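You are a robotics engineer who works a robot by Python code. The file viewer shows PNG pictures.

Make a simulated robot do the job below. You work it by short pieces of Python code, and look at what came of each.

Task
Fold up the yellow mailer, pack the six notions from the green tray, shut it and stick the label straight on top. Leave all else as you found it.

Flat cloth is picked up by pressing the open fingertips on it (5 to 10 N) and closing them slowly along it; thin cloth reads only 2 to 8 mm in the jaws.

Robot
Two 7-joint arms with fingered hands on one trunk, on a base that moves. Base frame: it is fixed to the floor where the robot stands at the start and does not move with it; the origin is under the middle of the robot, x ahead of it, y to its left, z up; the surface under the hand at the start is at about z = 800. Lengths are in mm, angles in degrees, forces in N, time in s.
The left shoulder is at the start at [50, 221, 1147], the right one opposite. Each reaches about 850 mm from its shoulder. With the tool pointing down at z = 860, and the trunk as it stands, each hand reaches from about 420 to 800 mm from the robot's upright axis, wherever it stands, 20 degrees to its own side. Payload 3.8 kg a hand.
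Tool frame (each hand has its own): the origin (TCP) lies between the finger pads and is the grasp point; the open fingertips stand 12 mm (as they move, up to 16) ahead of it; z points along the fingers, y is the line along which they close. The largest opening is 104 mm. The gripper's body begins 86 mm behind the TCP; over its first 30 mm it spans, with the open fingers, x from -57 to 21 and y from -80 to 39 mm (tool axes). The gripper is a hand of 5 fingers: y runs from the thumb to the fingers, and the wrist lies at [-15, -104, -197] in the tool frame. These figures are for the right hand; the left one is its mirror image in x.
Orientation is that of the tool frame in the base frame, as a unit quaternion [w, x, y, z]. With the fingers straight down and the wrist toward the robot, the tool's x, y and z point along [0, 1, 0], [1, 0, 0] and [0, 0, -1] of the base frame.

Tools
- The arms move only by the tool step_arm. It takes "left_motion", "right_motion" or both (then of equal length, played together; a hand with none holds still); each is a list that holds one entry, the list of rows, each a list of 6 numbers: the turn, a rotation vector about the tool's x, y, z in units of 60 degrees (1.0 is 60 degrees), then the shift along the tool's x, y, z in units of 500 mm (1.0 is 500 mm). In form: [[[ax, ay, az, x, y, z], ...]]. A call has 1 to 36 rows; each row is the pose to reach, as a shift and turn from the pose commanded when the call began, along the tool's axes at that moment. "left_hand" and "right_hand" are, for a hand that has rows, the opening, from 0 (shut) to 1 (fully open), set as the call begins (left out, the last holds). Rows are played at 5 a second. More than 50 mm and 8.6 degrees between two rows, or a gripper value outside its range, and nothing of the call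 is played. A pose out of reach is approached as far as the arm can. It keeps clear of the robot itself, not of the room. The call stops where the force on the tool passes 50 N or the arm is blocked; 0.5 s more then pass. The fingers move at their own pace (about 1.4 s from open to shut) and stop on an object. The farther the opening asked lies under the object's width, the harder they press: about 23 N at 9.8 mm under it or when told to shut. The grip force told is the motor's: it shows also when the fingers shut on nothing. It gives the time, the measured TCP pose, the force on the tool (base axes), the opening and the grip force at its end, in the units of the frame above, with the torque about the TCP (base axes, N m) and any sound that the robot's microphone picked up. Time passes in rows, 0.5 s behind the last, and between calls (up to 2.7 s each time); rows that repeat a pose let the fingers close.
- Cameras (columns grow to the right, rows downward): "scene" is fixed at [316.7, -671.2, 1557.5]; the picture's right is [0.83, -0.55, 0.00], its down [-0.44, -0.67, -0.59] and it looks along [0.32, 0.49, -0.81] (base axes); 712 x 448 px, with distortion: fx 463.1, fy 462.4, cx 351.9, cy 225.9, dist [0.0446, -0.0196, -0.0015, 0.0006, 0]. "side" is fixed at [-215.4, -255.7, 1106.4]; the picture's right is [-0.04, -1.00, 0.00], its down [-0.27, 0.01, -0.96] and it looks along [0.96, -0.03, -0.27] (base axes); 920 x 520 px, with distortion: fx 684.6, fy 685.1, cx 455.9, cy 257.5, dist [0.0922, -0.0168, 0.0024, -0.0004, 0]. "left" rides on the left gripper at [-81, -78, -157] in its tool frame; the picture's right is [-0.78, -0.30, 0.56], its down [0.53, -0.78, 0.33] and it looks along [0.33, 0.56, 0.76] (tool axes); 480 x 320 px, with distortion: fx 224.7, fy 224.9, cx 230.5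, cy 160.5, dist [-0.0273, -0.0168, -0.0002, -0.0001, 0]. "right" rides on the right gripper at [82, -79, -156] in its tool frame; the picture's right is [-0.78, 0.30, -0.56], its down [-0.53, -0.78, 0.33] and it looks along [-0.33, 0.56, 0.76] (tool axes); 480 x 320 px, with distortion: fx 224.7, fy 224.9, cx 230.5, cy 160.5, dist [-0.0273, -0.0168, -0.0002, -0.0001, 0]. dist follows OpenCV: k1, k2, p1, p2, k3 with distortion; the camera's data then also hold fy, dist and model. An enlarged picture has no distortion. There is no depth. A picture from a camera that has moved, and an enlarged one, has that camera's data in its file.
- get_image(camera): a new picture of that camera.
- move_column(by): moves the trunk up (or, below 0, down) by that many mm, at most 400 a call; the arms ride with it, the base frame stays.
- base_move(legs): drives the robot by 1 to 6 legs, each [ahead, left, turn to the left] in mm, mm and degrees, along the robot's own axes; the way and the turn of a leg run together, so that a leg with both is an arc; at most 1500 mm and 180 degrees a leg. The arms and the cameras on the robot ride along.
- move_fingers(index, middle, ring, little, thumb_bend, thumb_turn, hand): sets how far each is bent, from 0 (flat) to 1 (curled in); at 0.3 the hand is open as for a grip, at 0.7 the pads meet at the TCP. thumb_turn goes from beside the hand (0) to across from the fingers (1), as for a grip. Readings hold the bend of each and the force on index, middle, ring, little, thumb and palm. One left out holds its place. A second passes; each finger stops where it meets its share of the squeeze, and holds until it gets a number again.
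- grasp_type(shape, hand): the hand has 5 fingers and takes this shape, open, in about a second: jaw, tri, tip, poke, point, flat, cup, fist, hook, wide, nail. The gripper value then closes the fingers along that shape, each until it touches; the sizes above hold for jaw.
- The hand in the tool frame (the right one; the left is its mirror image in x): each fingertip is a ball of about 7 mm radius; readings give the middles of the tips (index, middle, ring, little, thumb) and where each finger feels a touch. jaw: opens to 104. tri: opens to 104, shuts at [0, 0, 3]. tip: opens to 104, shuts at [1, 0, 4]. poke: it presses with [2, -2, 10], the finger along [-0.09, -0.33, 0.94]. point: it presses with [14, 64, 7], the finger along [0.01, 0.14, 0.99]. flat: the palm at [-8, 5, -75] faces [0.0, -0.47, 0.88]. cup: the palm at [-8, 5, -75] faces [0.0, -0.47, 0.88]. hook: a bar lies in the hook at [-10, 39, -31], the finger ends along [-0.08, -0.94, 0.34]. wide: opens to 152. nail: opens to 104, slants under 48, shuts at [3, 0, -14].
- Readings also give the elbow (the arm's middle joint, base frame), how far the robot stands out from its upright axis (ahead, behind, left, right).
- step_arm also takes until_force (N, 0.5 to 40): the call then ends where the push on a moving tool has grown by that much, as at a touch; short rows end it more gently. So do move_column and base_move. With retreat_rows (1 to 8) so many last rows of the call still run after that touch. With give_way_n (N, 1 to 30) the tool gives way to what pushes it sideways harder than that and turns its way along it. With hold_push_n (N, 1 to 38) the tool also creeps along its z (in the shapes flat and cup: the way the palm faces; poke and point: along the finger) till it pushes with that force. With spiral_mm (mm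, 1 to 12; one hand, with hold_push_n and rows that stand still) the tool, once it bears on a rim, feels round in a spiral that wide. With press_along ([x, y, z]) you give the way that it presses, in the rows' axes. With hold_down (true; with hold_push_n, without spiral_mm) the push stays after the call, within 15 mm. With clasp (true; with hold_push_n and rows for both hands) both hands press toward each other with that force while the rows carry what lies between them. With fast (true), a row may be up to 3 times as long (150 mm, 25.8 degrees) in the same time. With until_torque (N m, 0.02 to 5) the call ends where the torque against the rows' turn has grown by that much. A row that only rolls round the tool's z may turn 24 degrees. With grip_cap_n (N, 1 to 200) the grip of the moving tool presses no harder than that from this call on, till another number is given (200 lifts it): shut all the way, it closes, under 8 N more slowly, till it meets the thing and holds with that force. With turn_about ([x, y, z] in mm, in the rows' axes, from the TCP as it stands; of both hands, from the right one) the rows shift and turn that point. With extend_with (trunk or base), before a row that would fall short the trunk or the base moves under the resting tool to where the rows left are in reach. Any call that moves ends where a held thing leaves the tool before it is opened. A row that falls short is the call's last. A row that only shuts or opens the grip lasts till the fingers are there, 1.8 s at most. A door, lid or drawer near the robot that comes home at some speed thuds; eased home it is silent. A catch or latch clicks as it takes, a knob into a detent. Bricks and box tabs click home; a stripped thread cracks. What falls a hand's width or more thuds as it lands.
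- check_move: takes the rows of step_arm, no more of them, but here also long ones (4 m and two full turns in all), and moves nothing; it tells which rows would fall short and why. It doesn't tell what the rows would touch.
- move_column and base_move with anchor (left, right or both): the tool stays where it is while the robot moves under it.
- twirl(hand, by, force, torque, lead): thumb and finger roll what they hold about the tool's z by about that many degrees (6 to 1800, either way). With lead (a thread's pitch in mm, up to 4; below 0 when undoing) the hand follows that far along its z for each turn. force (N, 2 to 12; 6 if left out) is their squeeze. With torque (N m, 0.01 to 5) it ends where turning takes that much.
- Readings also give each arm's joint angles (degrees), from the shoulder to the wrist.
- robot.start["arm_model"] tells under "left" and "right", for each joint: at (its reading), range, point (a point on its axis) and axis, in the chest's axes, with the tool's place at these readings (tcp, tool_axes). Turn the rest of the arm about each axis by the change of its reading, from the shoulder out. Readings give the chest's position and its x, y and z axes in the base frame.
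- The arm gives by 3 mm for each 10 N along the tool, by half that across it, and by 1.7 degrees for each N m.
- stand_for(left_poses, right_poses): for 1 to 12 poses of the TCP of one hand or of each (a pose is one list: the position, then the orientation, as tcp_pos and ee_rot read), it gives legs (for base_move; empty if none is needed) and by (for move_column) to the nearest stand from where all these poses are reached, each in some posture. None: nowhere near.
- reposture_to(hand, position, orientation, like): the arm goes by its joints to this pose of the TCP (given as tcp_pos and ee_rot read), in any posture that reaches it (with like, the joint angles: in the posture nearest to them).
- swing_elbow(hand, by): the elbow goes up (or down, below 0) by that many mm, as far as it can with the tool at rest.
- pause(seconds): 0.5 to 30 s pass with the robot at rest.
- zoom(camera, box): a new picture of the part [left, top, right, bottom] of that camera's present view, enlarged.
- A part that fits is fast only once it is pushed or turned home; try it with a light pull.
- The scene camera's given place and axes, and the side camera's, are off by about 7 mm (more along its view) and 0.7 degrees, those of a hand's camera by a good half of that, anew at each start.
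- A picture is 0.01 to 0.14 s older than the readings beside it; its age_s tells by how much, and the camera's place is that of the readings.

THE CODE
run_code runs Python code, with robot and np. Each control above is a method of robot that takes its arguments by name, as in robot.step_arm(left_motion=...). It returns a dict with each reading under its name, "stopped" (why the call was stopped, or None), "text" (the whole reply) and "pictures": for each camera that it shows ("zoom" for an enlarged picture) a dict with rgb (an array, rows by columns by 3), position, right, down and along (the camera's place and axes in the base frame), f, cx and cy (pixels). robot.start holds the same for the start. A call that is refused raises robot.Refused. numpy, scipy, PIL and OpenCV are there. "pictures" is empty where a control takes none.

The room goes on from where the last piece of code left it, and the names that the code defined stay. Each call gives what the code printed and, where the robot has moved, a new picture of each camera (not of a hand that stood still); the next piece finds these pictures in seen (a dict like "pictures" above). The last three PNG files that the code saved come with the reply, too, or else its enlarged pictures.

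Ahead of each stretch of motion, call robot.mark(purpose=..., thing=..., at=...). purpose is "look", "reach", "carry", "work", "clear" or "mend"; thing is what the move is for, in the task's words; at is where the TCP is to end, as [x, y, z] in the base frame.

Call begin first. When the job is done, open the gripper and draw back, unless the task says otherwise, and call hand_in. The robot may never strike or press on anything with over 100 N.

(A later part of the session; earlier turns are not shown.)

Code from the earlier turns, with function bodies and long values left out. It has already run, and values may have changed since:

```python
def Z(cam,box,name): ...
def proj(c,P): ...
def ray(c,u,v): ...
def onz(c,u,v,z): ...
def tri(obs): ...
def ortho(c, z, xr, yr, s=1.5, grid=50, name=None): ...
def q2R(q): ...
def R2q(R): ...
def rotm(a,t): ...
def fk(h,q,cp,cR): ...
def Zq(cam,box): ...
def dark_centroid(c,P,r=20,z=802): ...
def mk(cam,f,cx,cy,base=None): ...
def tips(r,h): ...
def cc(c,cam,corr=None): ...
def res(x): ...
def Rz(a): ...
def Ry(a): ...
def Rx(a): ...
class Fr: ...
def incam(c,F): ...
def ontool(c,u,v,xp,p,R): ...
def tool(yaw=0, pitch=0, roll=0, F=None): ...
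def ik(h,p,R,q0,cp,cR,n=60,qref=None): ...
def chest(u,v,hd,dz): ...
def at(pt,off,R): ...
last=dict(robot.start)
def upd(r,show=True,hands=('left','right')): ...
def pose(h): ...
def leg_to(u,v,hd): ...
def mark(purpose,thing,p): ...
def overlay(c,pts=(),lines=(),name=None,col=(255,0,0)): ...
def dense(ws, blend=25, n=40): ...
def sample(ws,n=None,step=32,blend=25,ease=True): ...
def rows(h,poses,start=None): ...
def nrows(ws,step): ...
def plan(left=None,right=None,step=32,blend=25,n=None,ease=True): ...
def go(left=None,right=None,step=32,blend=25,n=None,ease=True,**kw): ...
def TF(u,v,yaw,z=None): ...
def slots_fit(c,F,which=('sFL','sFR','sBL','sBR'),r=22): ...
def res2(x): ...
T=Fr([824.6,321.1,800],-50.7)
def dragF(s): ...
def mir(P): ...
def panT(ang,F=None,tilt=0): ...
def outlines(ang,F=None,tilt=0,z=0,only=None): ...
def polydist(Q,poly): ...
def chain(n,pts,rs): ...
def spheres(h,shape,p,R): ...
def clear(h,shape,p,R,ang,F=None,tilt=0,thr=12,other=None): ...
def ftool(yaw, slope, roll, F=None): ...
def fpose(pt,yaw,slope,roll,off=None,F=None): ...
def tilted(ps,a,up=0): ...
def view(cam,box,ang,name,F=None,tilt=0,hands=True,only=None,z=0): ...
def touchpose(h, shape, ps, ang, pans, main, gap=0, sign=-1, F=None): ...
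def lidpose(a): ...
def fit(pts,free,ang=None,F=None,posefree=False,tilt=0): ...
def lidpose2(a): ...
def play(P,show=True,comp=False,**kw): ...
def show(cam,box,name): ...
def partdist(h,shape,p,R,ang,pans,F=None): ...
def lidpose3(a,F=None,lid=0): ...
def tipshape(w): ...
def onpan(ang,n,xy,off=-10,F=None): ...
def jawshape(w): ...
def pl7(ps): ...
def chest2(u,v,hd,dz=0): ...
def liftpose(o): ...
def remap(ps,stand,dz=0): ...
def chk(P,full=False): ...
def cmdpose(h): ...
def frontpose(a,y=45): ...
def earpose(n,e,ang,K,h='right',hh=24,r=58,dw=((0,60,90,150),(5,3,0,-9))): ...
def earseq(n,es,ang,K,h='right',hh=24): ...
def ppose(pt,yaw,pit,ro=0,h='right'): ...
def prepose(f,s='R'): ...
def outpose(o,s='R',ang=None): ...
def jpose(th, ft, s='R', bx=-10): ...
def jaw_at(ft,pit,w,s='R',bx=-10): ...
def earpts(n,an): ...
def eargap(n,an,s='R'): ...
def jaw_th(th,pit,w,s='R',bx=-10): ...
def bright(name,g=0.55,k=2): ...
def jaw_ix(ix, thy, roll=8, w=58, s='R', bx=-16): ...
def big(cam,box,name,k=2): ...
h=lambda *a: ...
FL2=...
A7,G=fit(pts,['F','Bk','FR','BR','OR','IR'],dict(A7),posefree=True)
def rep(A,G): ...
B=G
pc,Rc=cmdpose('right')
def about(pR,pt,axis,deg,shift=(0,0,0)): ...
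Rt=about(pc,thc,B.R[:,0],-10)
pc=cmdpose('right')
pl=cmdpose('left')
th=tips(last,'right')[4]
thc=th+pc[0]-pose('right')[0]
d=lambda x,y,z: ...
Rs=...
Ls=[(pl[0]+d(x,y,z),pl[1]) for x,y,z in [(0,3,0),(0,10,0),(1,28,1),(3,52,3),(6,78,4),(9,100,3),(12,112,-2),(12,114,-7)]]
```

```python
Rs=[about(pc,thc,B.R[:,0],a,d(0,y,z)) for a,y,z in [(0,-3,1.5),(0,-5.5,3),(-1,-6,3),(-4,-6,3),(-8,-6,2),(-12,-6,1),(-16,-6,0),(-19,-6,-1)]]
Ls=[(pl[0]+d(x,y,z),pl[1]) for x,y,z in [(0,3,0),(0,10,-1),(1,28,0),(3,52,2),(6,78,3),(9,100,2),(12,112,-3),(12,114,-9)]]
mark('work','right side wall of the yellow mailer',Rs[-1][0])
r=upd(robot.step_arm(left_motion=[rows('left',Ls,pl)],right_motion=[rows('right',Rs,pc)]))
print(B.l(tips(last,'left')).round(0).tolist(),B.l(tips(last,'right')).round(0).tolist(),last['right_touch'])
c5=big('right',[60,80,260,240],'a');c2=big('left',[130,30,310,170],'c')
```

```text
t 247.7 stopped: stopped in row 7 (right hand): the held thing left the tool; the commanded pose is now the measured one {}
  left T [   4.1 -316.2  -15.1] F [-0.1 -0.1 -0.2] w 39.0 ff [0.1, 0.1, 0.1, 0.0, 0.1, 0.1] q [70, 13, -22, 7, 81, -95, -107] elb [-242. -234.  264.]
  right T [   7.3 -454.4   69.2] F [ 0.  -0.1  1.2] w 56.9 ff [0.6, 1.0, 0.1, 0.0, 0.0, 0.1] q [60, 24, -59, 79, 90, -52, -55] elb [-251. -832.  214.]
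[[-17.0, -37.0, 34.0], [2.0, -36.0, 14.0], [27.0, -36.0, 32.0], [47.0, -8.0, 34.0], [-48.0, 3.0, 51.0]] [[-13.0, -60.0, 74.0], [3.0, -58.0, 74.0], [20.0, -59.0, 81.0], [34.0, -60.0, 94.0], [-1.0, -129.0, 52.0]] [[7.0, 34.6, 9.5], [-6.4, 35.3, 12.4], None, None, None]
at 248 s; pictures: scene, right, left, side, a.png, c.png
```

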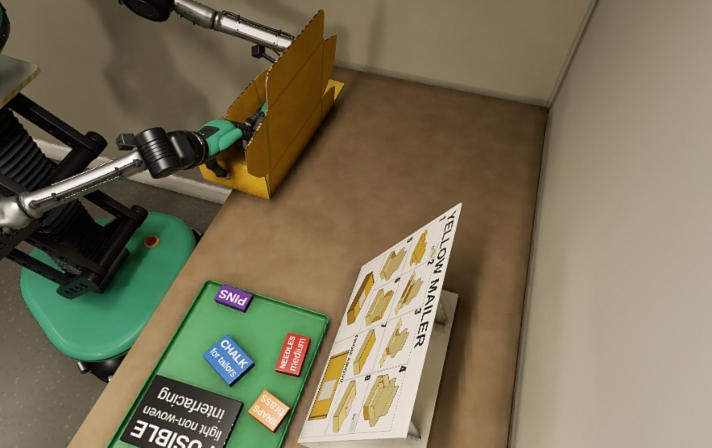

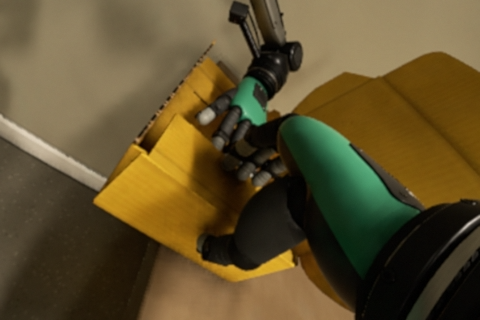

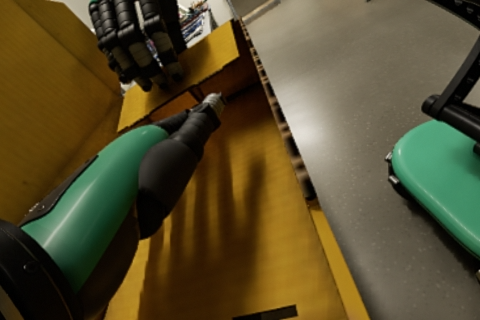

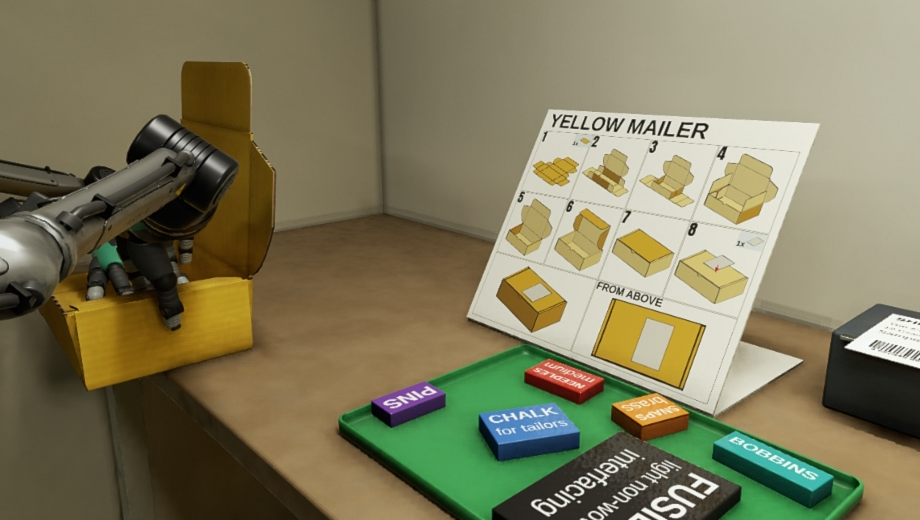

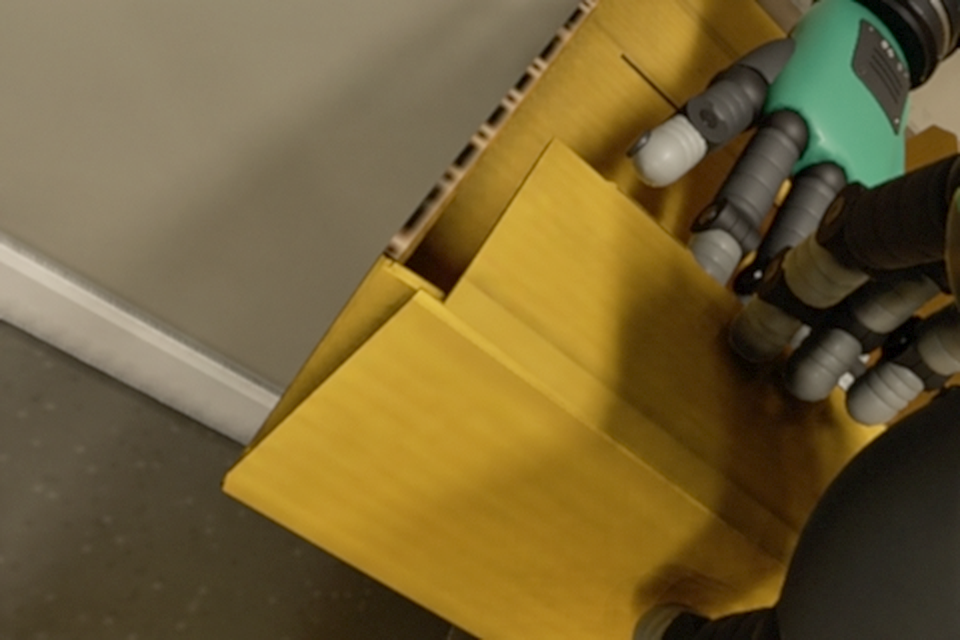

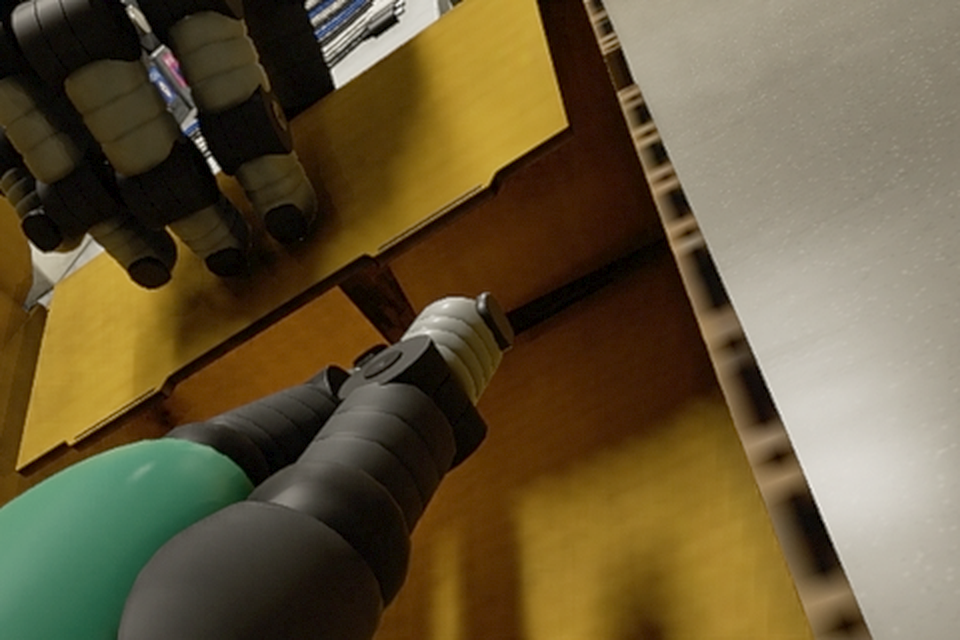

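```python
c4=show('side',[40,240,290,410],'a');c6=show('scene',[185,130,305,215],'b')
```

```text
at 248 s; pictures: a.png, b.png
```

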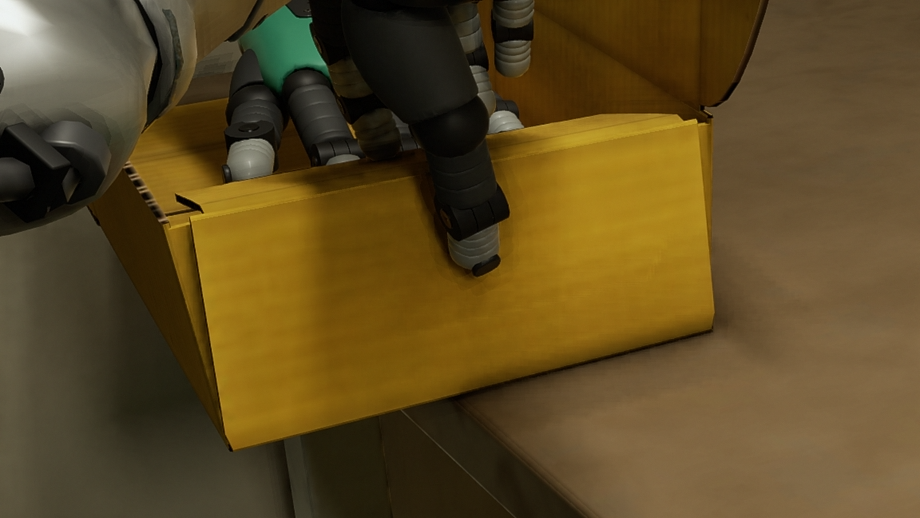

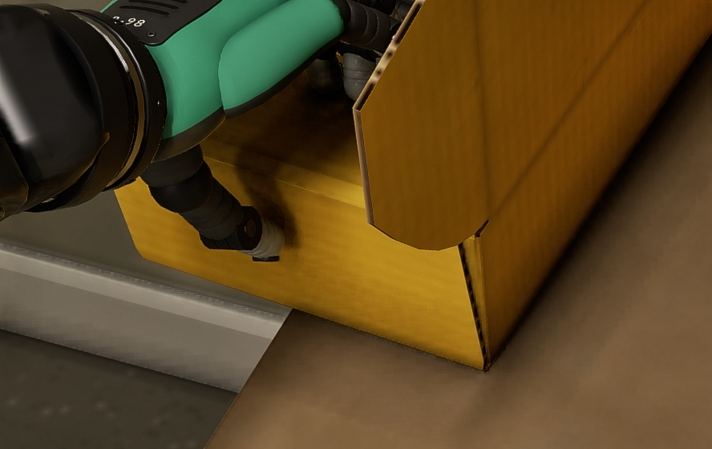

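```python
n_=np.array
pts=[(c4,'OR',(-80,-129,-3),n_([229,445])),(c4,'OR',(80,-129,-3),n_([714,324])),(c4,'OR',(-80,-208,-3),n_([190,220])),(c4,'OR',(80,-208,-3),n_([697,124])),(c4,'F',(-158,-125.5,-3),n_([160,224])),(c4,'Bk',(158.5,-125.5,-3),n_([711,122])),
(c6,'OR',(80,-129,-3),n_([484,366])),(c6,'OR',(-80,-129,-3),n_([140,254])),(c6,'OR',(-80,-208,-3),n_([114,190])),(c6,'OR',(80,-208,-3),n_([459,247])),(c6,'Bk',(158.5,-125.5,-3),n_([481,237])),
(c5,'OR',(-80,-129,-3),h(222,488)),(c5,'OR',(-80,-208,-3),h(415,298)),(c5,'IR',(-73.3,-290.3,-3),h(556,138)),(c5,'F',(-158,-125.5,-3),h(385,253)),
(c2,'IR',(-73.3,-290.3,-3),h(568,124)),(c2,'IR',(73.3,-290.3,-3),h(17,468))]
A7,G=fit(pts,['F','Bk','OR','IR'],dict(A7,FR=89,BR=89,SR=80,IR=35),posefree=True)
rep(A7,G);overlay(c4,tips(last,'right'),outlines(A7,G,z=-3),'a')
print(T.l(last['chest position']),last['left_joint angles'])
```

```text
{'Bk': 86.1, 'lid': 0.4, 'DR': 5, 'F': 84.1, 'FR': 89, 'BR': 89, 'SR': 80, 'IR': 30.2, 'OR': 85.0} res [2.1, 2.5, 0.5, 0.9, 4.5, 2.1, 2.9, 0.4, 0.2, 0.5, -0.3, -2.9, 2.9, 0.9, 1.2, 2.7, -13.8, -22.5, -2.5, -0.3, 1.1, -2.9, 0.6, 0.5, -0.3, 5.1, -2.2, 2.6, 0.6, -1.2, -2.4, -1.1, -1.2, -0.0] [  15.9 -349.1    3. ] -2.9
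FR [[-5.2, -126.8, 9.2], [-11.0, -126.8, 65.4], [-37.1, -126.4, 74.3], [-87.7, -125.5, 73.1]]
BR [[4.9, -126.8, 6.6], [8.7, -126.8, 63.0], [34.5, -126.4, 72.8], [85.1, -125.5, 73.3]]
IR [[-0.0, -129.1, 79.0], [-0.0, -56.7, 59.3]]
SR [[-0.0, -135.9, 77.2]]
[[-13.0, -48.0, 34.0], [6.0, -47.0, 14.0], [31.0, -49.0, 32.0], [52.0, -22.0, 34.0], [-43.0, -6.0, 51.0]] [[-10.0, -70.0, 74.0], [6.0, -69.0, 74.0], [23.0, -71.0, 81.0], [37.0, -73.0, 94.0], [-1.0, -140.0, 52.0]]
[-537.99841845 -530.5256655   372.8       ] [70.3, 13.4, -22.4, 6.9, 80.6, -95.3, -107.4]
at 248 s; pictures: a.png
```

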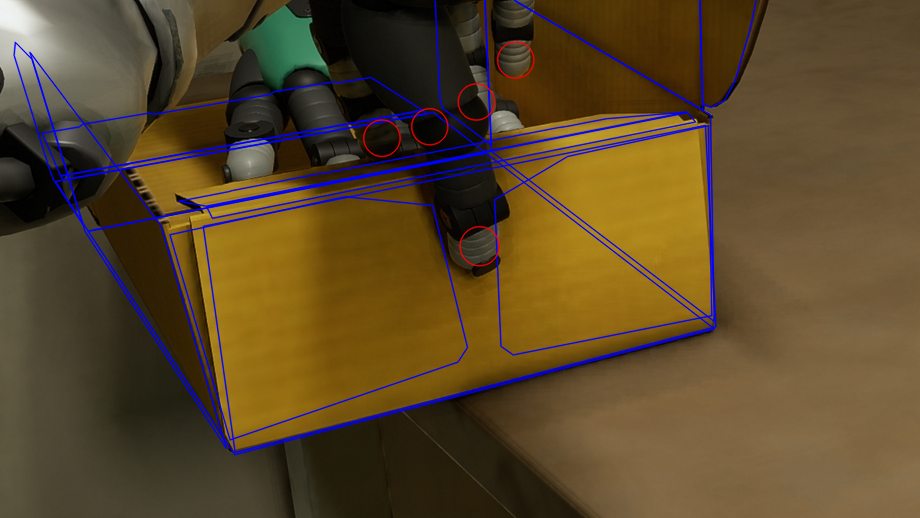

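```python
pts=[p for i,p in enumerate(pts) if i!=8]
A7,G=fit(pts,['F','Bk','OR','IR'],A7,posefree=True);B=G
MT=(10.9,88,-4.1)
Lh=fpose([24,-14,6],-82,42,-5,off=MT)
Lw=[fpose([14,-22,16],-85,30,-7,off=MT),fpose([24,-14,12],-82,42,-5,off=MT),Lh]
def jr(th,pit,w,roll=4,bx=-4):
    R=B.R@Ry(-roll)@B.R.T@tool(90,pit,0,F=B)
    return B.w([bx,-th[0],th[1]])-R@np.array([0,-(w/2+7),3.]),R
R1=jr((140,44),6,57,roll=6)
P=plan(left=Lw,step=20);n=len(P['left'])
r0=pose('right');P['right']=[r0]*2+sample([r0,R1],n=n-2)
chk(P)
for L,R_ in zip(P['left'],P['right']):
    ix=R_[0]+R_[1]@np.array(last['right_fingertips'][0]);q=B.l(ix);psi=90+np.degrees(np.arctan2(78-q[2],q[1]+124)+np.arcsin(8.5/np.hypot(78-q[2],q[1]+124)))
    A=dict(A7,OR=88,FR=90,BR=90,SR=90,IR=psi-88)
    print(q.round(0),round(psi),clear('left',FL2,*L,A,thr=10,other=('right',jawshape(57),*R_)),clear('right',jawshape(57),*R_,A,thr=10))
R2=jr((137.5,36),0,10);print(clear('right',jawshape(10),*R2,dict(A7,OR=90,FR=90,BR=90,SR=90,IR=90,F=90,Bk=90),thr=20))
```

```text
{'Bk': 85.1, 'lid': 0.4, 'DR': 5, 'F': 85.2, 'FR': 89, 'BR': 89, 'SR': 80, 'IR': 27.6, 'OR': 87.8} res [-0.1, 2.7, -0.3, 1.8, 1.2, 0.7, 0.4, -0.1, 0.0, 0.1, 0.3, -2.2, 0.5, 1.7, 0.1, 1.7, -3.2, -2.4, -0.0, -1.4, -0.6, -1.2, 0.4, 0.8, -1.3, 0.2, 1.1, -1.8, -1.5, 0.3, -1.5, 1.3] [  16.3 -349.7    3. ] -3.8
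every row is in reach
[-10. -70.  74.] 103 {'HAND': (29.5, 'index', 'index')} {'FR': (6.2, 'thumb'), 'BR': (6.4, 'thumb'), 'OR': (-2.2, 'thumb'), 'SR': (2.1, 'thumb'), 'IR': (-1.5, 'index')}
[-10. -70.  74.] 103 {} {'FR': (6.2, 'thumb'), 'BR': (6.4, 'thumb'), 'OR': (-2.2, 'thumb'), 'SR': (2.1, 'thumb'), 'IR': (-1.5, 'index')}
[-10. -70.  72.] 105 {} {'FR': (6.2, 'thumb'), 'BR': (6.7, 'thumb'), 'OR': (-2.0, 'thumb'), 'SR': (1.9, 'thumb'), 'IR': (-1.4, 'index')}
[-10. -69.  67.] 110 {} {'FR': (6.0, 'thumb'), 'BR': (7.5, 'thumb'), 'OR': (-1.4, 'thumb'), 'SR': (1.6, 'thumb'), 'IR': (-1.4, 'index')}
[-10. -69.  63.] 114 {'base': (9.1, 'middle')} {'FR': (5.9, 'thumb'), 'BR': (8.2, 'thumb'), 'OR': (-1.0, 'thumb'), 'SR': (1.3, 'thumb'), 'IR': (-1.3, 'index')}
[-11. -69.  58.] 118 {'base': (7.5, 'middle')} {'FR': (5.5, 'thumb'), 'BR': (8.9, 'thumb'), 'OR': (-1.0, 'thumb'), 'SR': (0.5, 'thumb'), 'IR': (-1.3, 'index')}
[-11. -69.  54.] 122 {'base': (3.1, 'middle'), 'Bk': (8.9, 'little'), 'TABLE': (6.1, 'middle')} {'FR': (4.9, 'thumb'), 'BR': (9.6, 'thumb'), 'OR': (-1.9, 'thumb'), 'SR': (-0.4, 'thumb'), 'IR': (-1.3, 'index')}
[-11. -69.  52.] 124 {'base': (0.4, 'middle'), 'Bk': (8.2, 'little'), 'TABLE': (3.4, 'middle')} {'FR': (4.6, 'thumb'), 'BR': (9.8, 'thumb'), 'OR': (-2.2, 'thumb'), 'SR': (-0.8, 'thumb'), 'IR': (-1.3, 'index')}
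{'FR': (2.5, 'thumb'), 'BR': (3.0, 'middle'), 'OR': (-1.0, 'thumb'), 'SR': (8.0, 'little'), 'IR': (-0.5, 'middle')}
at 248 s; pictures: scene, side
```

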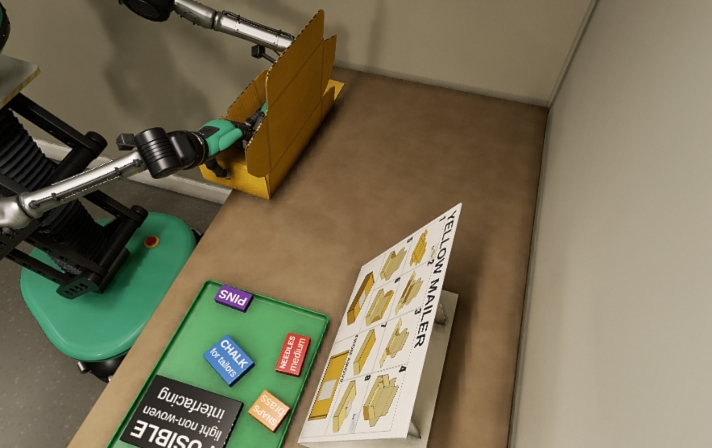

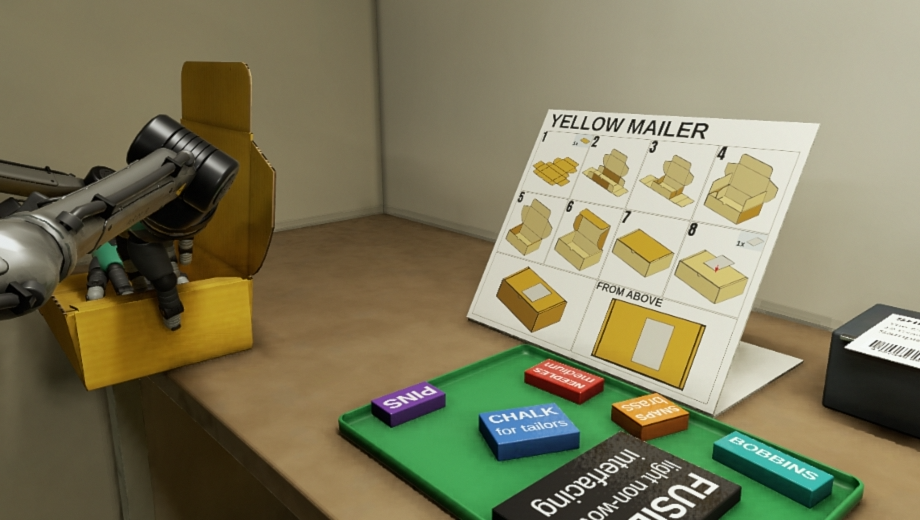

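```python
Lw=[fpose([14,-22,16],-85,30,-7,off=MT),fpose([20,-14,12],-82,42,-5,off=MT),fpose([20,-14,3],-82,42,-5,off=MT)]
P=plan(left=Lw,step=22);n=len(P['left']);P['right']=[r0]*2+sample([r0,R1],n=n-2)
mark('work','right side wall of the yellow mailer',R1[0])
r=play(P)
print(B.l(tips(last,'right')).round(0).tolist())
if not r['stopped']:
    R2=jr((139.5,39),2,32,roll=4)
    r=go(right=[R2],n=2,ease=False,right_hand=32/104)
    print(B.l(tips(last,'right')).round(0).tolist())
c5=big('right',[40,80,280,260],'a');c2=big('left',[100,30,310,190],'c')
```

```text
t 249.6 stopped: None {}
  left T [  14.1 -279.7    4.4] F [-0.2  0.1  2.1] w 39.0 ff [0.0, 1.7, 0.1, 0.1, 0.1, 0.0] q [53, 25, -25, 54, 72, -91, -79] elb [-302. -184.  200.]
  right T [   5.1 -454.1   54.7] F [ 0.7 -0.4  2.2] w 57.4 ff [2.6, 0.0, 0.1, 0.0, 0.0, 0.0] q [65, 21, -64, 76, 82, -57, -45] elb [-237. -816.  231.]
[[-10.0, -70.0, 51.0], [6.0, -68.0, 53.0], [22.0, -69.0, 59.0], [37.0, -69.0, 72.0], [-3.0, -142.0, 45.0]]
t 250.5 stopped: None {}
  right T [   3.2 -465.4   44.6] F [0.5 3.2 0.6] w 44.6 ff [1.7, 0.9, 0.1, 0.0, 0.1, 0.0] q [66, 20, -66, 74, 82, -60, -43] elb [-232. -812.  237.]
[[-11.0, -86.0, 39.0], [5.0, -85.0, 40.0], [23.0, -88.0, 44.0], [37.0, -88.0, 58.0], [-5.0, -141.0, 39.0]]
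at 251 s; pictures: scene, right, left, side, a.png, c.png
```

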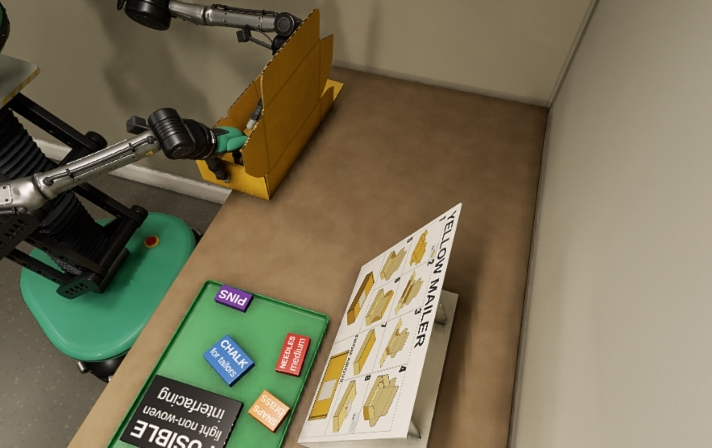

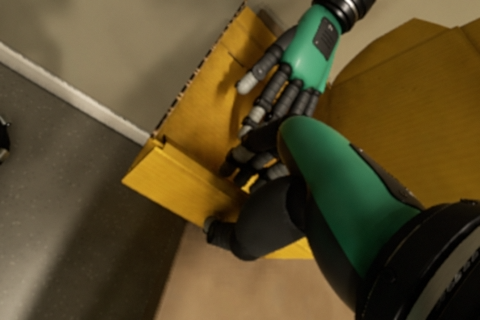

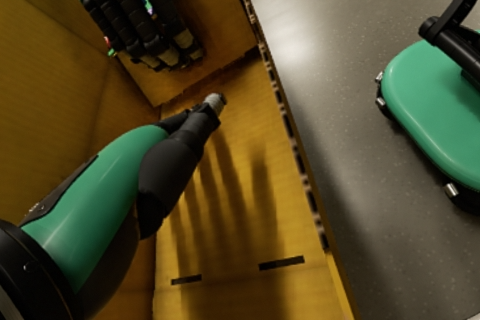

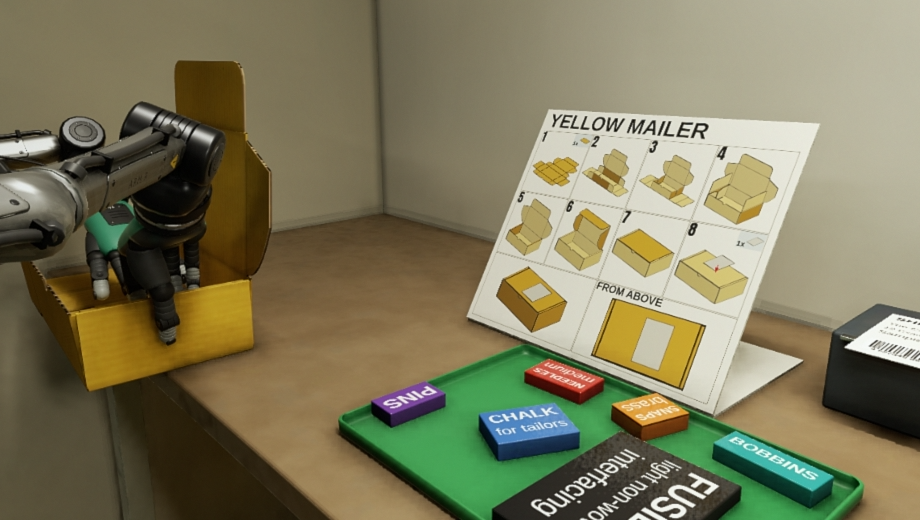

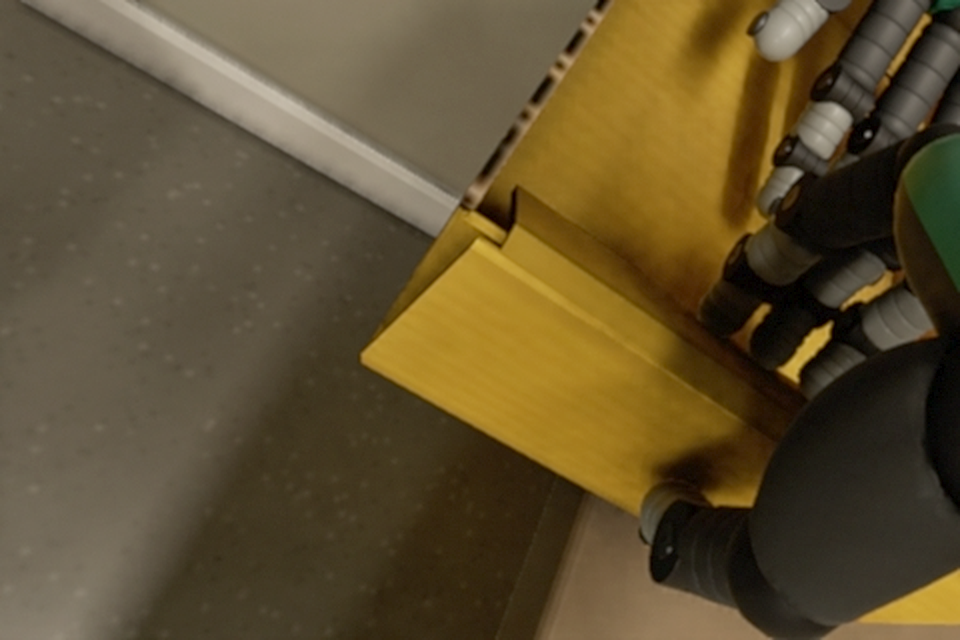

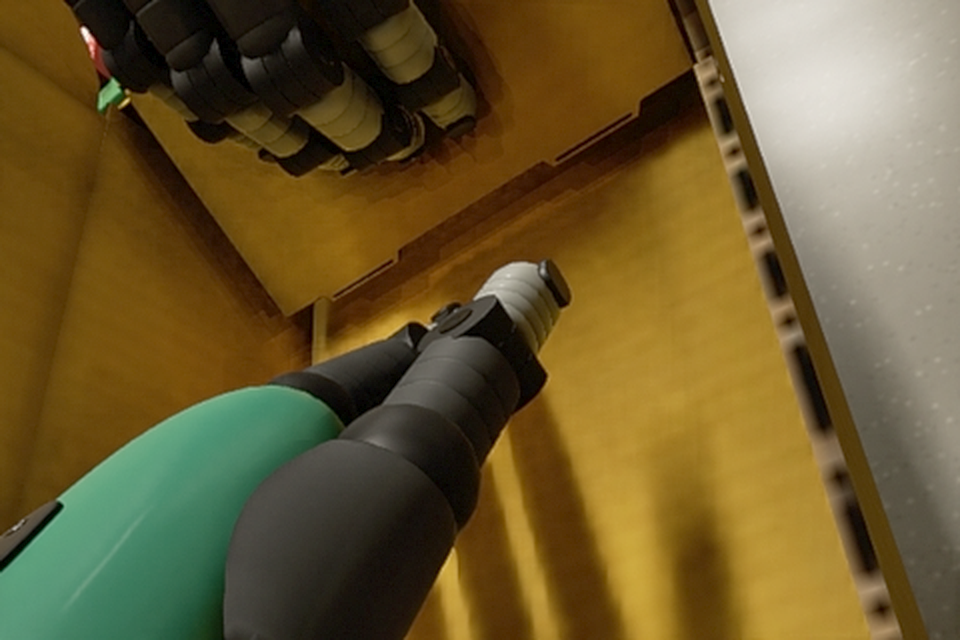

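```python
R2=jr((138,35),0,11,roll=3)
P=plan(right=[R2],n=3,ease=False);P['right']+=[R2]*3
mark('work','right side wall of the yellow mailer',R2[0])
r=play(P,right_hand=0)
print(r['text'][:1200])
print(B.l(tips(last,'right')).round(0).tolist(),last['right_touch'])
c2=big('left',[100,10,310,170],'c');c4=show('side',[40,240,290,410],'a')
```

```text
t 252.8 stopped: None {}
  right T [   3.2 -475.9   40.9] F [-0.1  1.3  2.1] w 24.2 ff [7.1, 3.9, 0.2, 0.0, 10.4, 0.0] q [67, 20, -66, 73, 82, -62, -43] elb [-234. -813.  238.]
clock: 252.8
left_tcp_pos: [617.9, 133.7, 801.7]
left_ee_rot: [-0.009, 0.929, -0.368, -0.029]
left_ft_force: [-1.3, 0.2, 0.7]
left_mean force: [-0.28, -0.15, 1.33]
left_wrist_torque: [-0.05, 0.08, 0.02]
left_gripper_width: 39.2
left_grasp_force: 0.6
left_shape: fingers
left_bend: [0.01, 0.11, 0.0, 0.01, 0.32, 0.0]
left_finger forces: [0.0, 1.0, 0.1, 0.0, 0.0, 0.0]
left_fingertips: [[-11.0, 94.6, -21.4], [10.4, 90.2, -7.2], [33.1, 97.0, -23.3], [54.7, 74.6, -36.8], [-40.5, 56.8, -47.3]]
left_touch: [-, [10.5, 89.8, -1.0], -, -, -]
left_joint angles: [53.4, 24.9, -25.2, 53.5, 72.3, -90.7, -79.3]
left_elbow: [493.0, 438.7, 1004.3]
right_tcp_pos: [458.3, 17.2, 840.9]
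right_ee_rot: [0.024, 0.457, 0.889, -0.01]
right_ft_force: [1.0, 0.9, 2.1]
right_mean force: [0.34, 1.06, 0.87]
right_wrist_torque: [0.02, -0.06, 0.01]
right_gripper_width: 24.2
right_grasp_force: 18.2
right_shape: jaw
right_bend: [0.6, 0.61, 0.61, 0.64, 0.62, 1.0]
right_finger forces: [7.1, 3.9, 0.2, 0.0, 10.4, 0.0]
right_fingertips: [[6.2, 20.8, 4.3], [-10.6, 19.4, 3.7], [-28.2, 19.7, 0.3], [-42.9, 16.5, -12.8], [0.6, -12.8, 0.8]]
right_touch: [[6.0, 15.1, 5.7], [-10.7, 15.3, 5.4], [-27.4, 13.9, 1.5], -, [0.1, -8.2, 0.9]
[[-11.0, -106.0, 33.0], [6.0, -107.0, 35.0], [23.0, -107.0, 39.0], [37.0, -110.0, 53.0], [-5.0, -140.0, 37.0]] [[6.0, 15.1, 5.7], [-10.7, 15.3, 5.4], [-27.4, 13.9, 1.5], None, [0.1, -8.2, 0.9]]
at 253 s; pictures: scene, right, side, c.png, a.png
```

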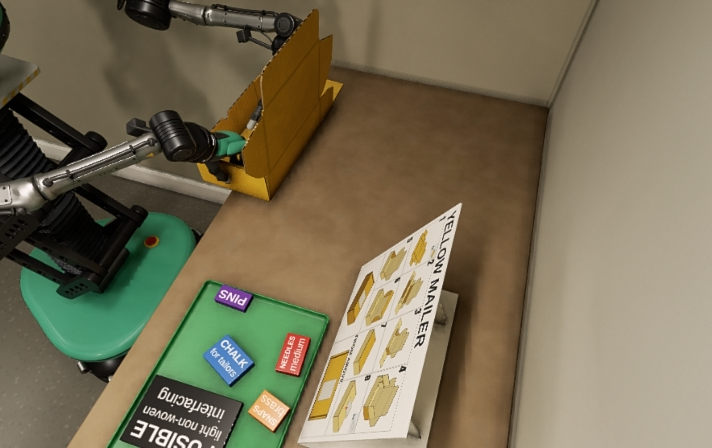

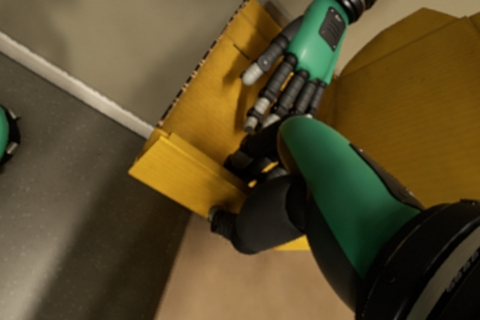

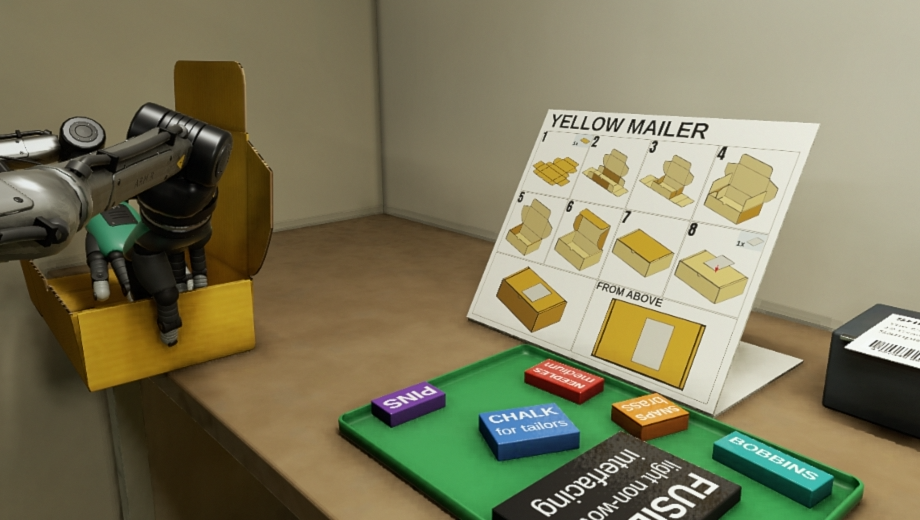

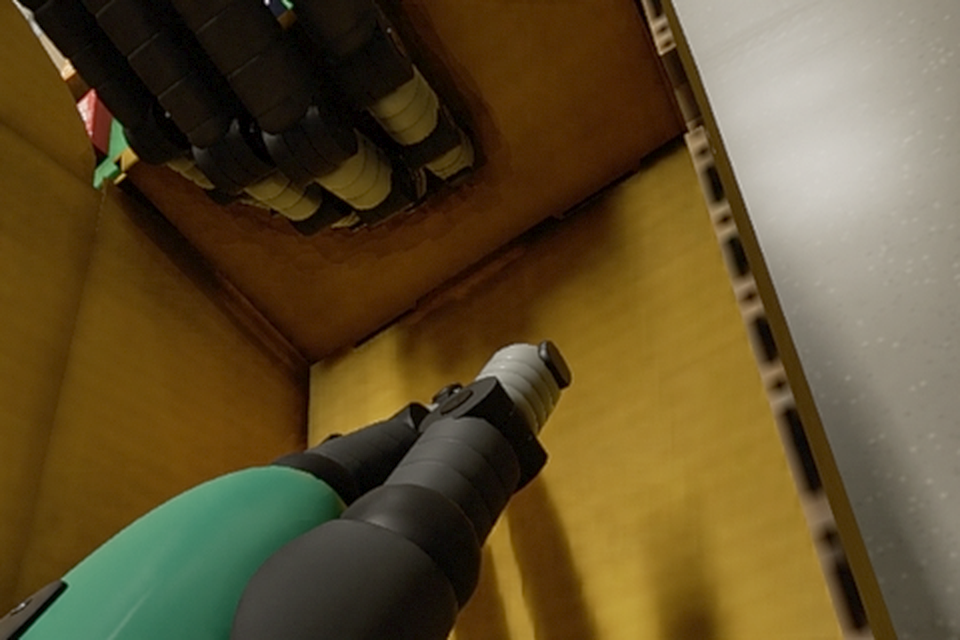

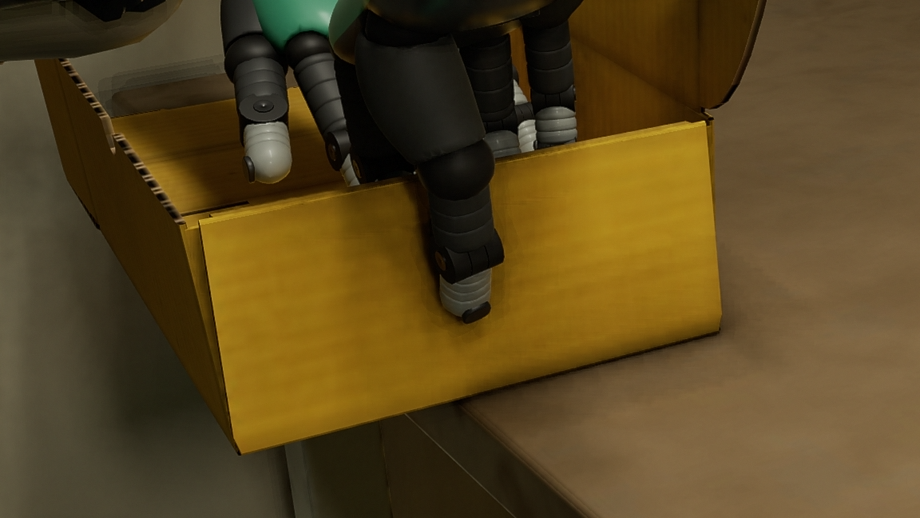

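```python
th=tips(last,'right')[4];pc=pose('right')
Rs=[about(pc,th,B.R[:,0],a,d(0,y,0)) for a,y in [(4,0),(8,0),(12,-0.5),(12,-1),(12,-1)]]
mark('work','tabs of the right side wall',Rs[-1][0])
r=upd(robot.step_arm(right_motion=[rows('right',Rs)]))
print(r['text'][-600:])
print(B.l(tips(last,'right')).round(0).tolist(),last['right_touch'],last['right_grasp_force'])
c2=big('left',[100,10,310,170],'c');c4=show('side',[40,240,290,410],'a')
```

```text
t 254.3 stopped: None {}
  left T [  14.1 -279.     4. ] F [0.7 0.7 4.4] w 39.2 ff [0.1, 4.7, 0.1, 0.0, 0.0, 0.0] q [53, 25, -25, 54, 73, -91, -79] elb [-303. -187.  206.]
  right T [   2.1 -477.9   42.1] F [-0.8 -1.1  0.4] w 18.7 ff [8.4, 3.6, 0.8, 1.7, 16.4, 0.0] q [60, 24, -60, 75, 89, -57, -53] elb [-252. -835.  216.]
1], [-26.5, 16.1, -1.2], [-43.1, 14.9, -12.7], [1.2, -9.3, 1.7]]
right_touch: [[6.0, 11.8, 2.4], [-11.9, 9.5, 1.3], [-27.0, 10.4, -1.0], [-41.8, 11.3, -13.2], [1.1, -3.2, 1.6]]
right_joint angles: [60.0, 23.9, -59.6, 75.4, 89.3, -56.7, -52.9]
right_elbow: [18.8, -12.5, 1016.2]
right joints allow a turn about the tool's z of: [200.0, -60.0]
trunk travel left (down, up): [-245.0, 211.0]
robot x, y, heading: [69.0, 406.9, -47.7]
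stands out: [641.0, 350.0, 399.0, 396.0]
chest position: [73.1, 401.4, 1173.1]
chest axes: [[0.6669, -0.7358, -0.1178], [0.741, 0.6715, 0.0002], [0.0789, -0.0874, 0.993]]
[[-12.0, -113.0, 39.0], [5.0, -114.0, 40.0], [21.0, -113.0, 45.0], [37.0, -117.0, 57.0], [-7.0, -138.0, 35.0]] [[6.0, 11.8, 2.4], [-11.9, 9.5, 1.3], [-27.0, 10.4, -1.0], [-41.8, 11.3, -13.2], [1.1, -3.2, 1.6]] 23.1
at 254 s; pictures: scene, right, side, c.png, a.png
```

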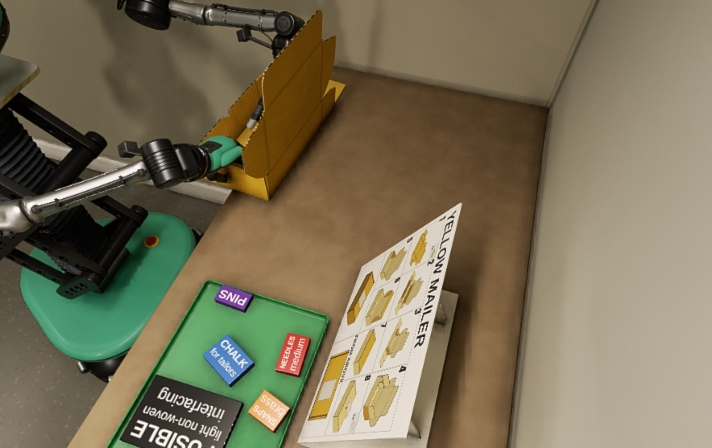

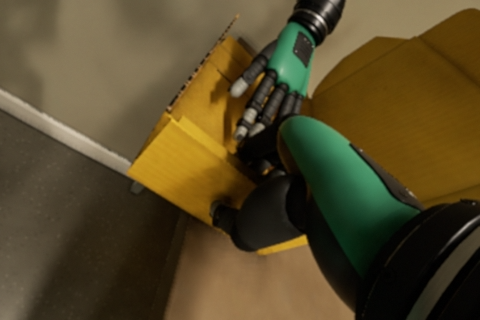

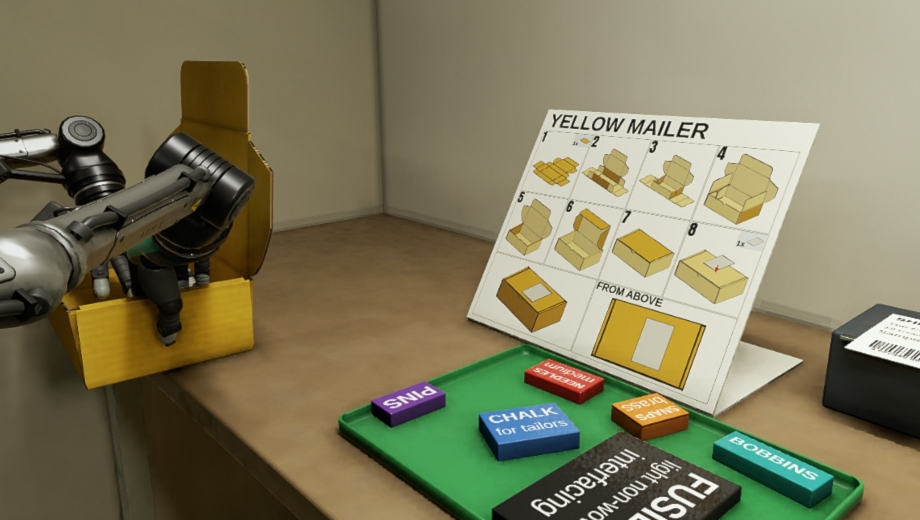

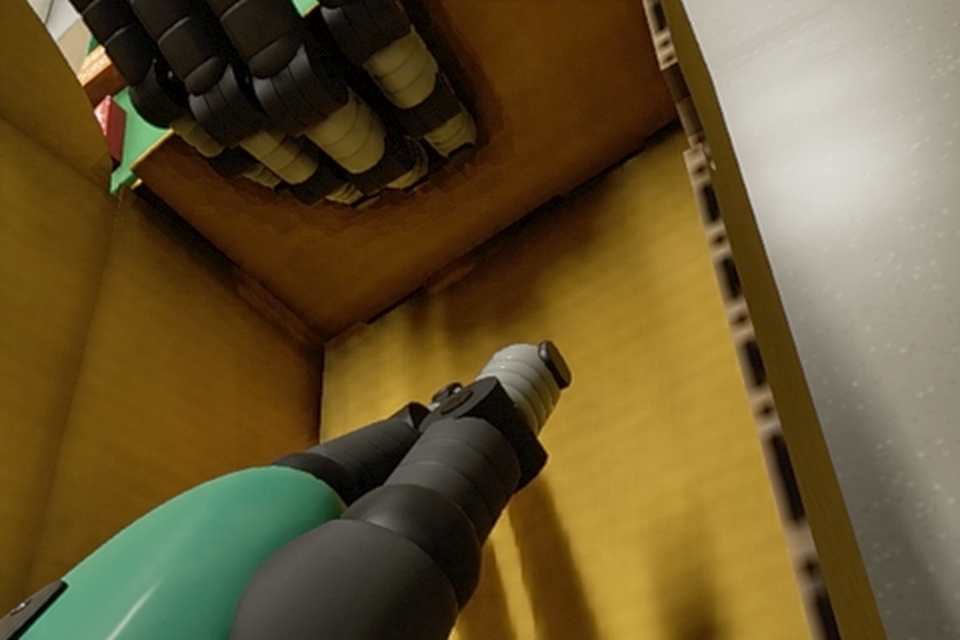

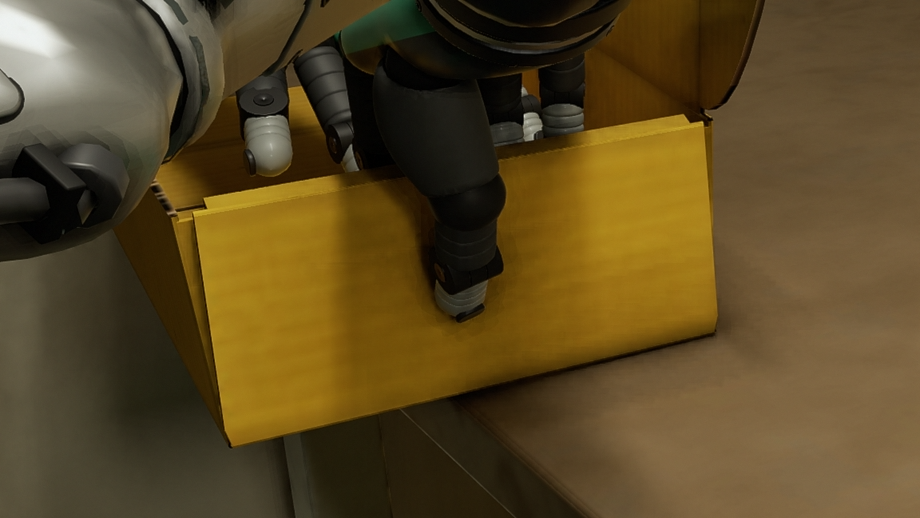

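```python
th=tips(last,'right')[4];pc=pose('right')
Rs=[about(pc,th,B.R[:,0],a,d(0,y,z)) for a,y,z in [(-5,0,0),(-11,0,-0.5),(-17,0,-1),(-22,0,-2)]]
mark('work','tabs of the right side wall',Rs[-1][0])
r=upd(robot.step_arm(right_motion=[rows('right',Rs)]))
print([l for l in r['text'].split('\n') if 'sound' in l.lower() or 'click' in l.lower() or 'heard' in l.lower()],[k for k in r if k not in last])
print(B.l(tips(last,'right')).round(0).tolist(),last['right_touch'],last['right_grasp_force'])
c2=big('left',[100,10,310,170],'c');c4=show('side',[40,240,290,410],'a')
```

```text
t 255.7 stopped: None {}
  left T [  14.3 -279.6    3.7] F [-1.3 -2.2  3.4] w 39.2 ff [0.0, 3.0, 0.0, 0.0, 0.0, 0.0] q [53, 25, -25, 54, 72, -91, -79] elb [-303. -185.  203.]
  right T [   3.3 -473.7   41. ] F [-0.   4.5  5.8] w 14.4 ff [14.5, 7.5, 0.4, 0.1, 17.5, 0.0] q [72, 16, -71, 69, 78, -68, -38] elb [-219. -787.  256.]
[] []
[[-11.0, -113.0, 32.0], [6.0, -112.0, 35.0], [23.0, -111.0, 38.0], [36.0, -108.0, 50.0], [-6.0, -136.0, 38.0]] [[5.6, 8.7, 4.0], [-12.2, 8.8, 5.7], [-26.2, 6.8, 1.9], None, [0.7, -6.3, 1.1]] 23.0
at 256 s; pictures: scene, right, side, c.png, a.png
```

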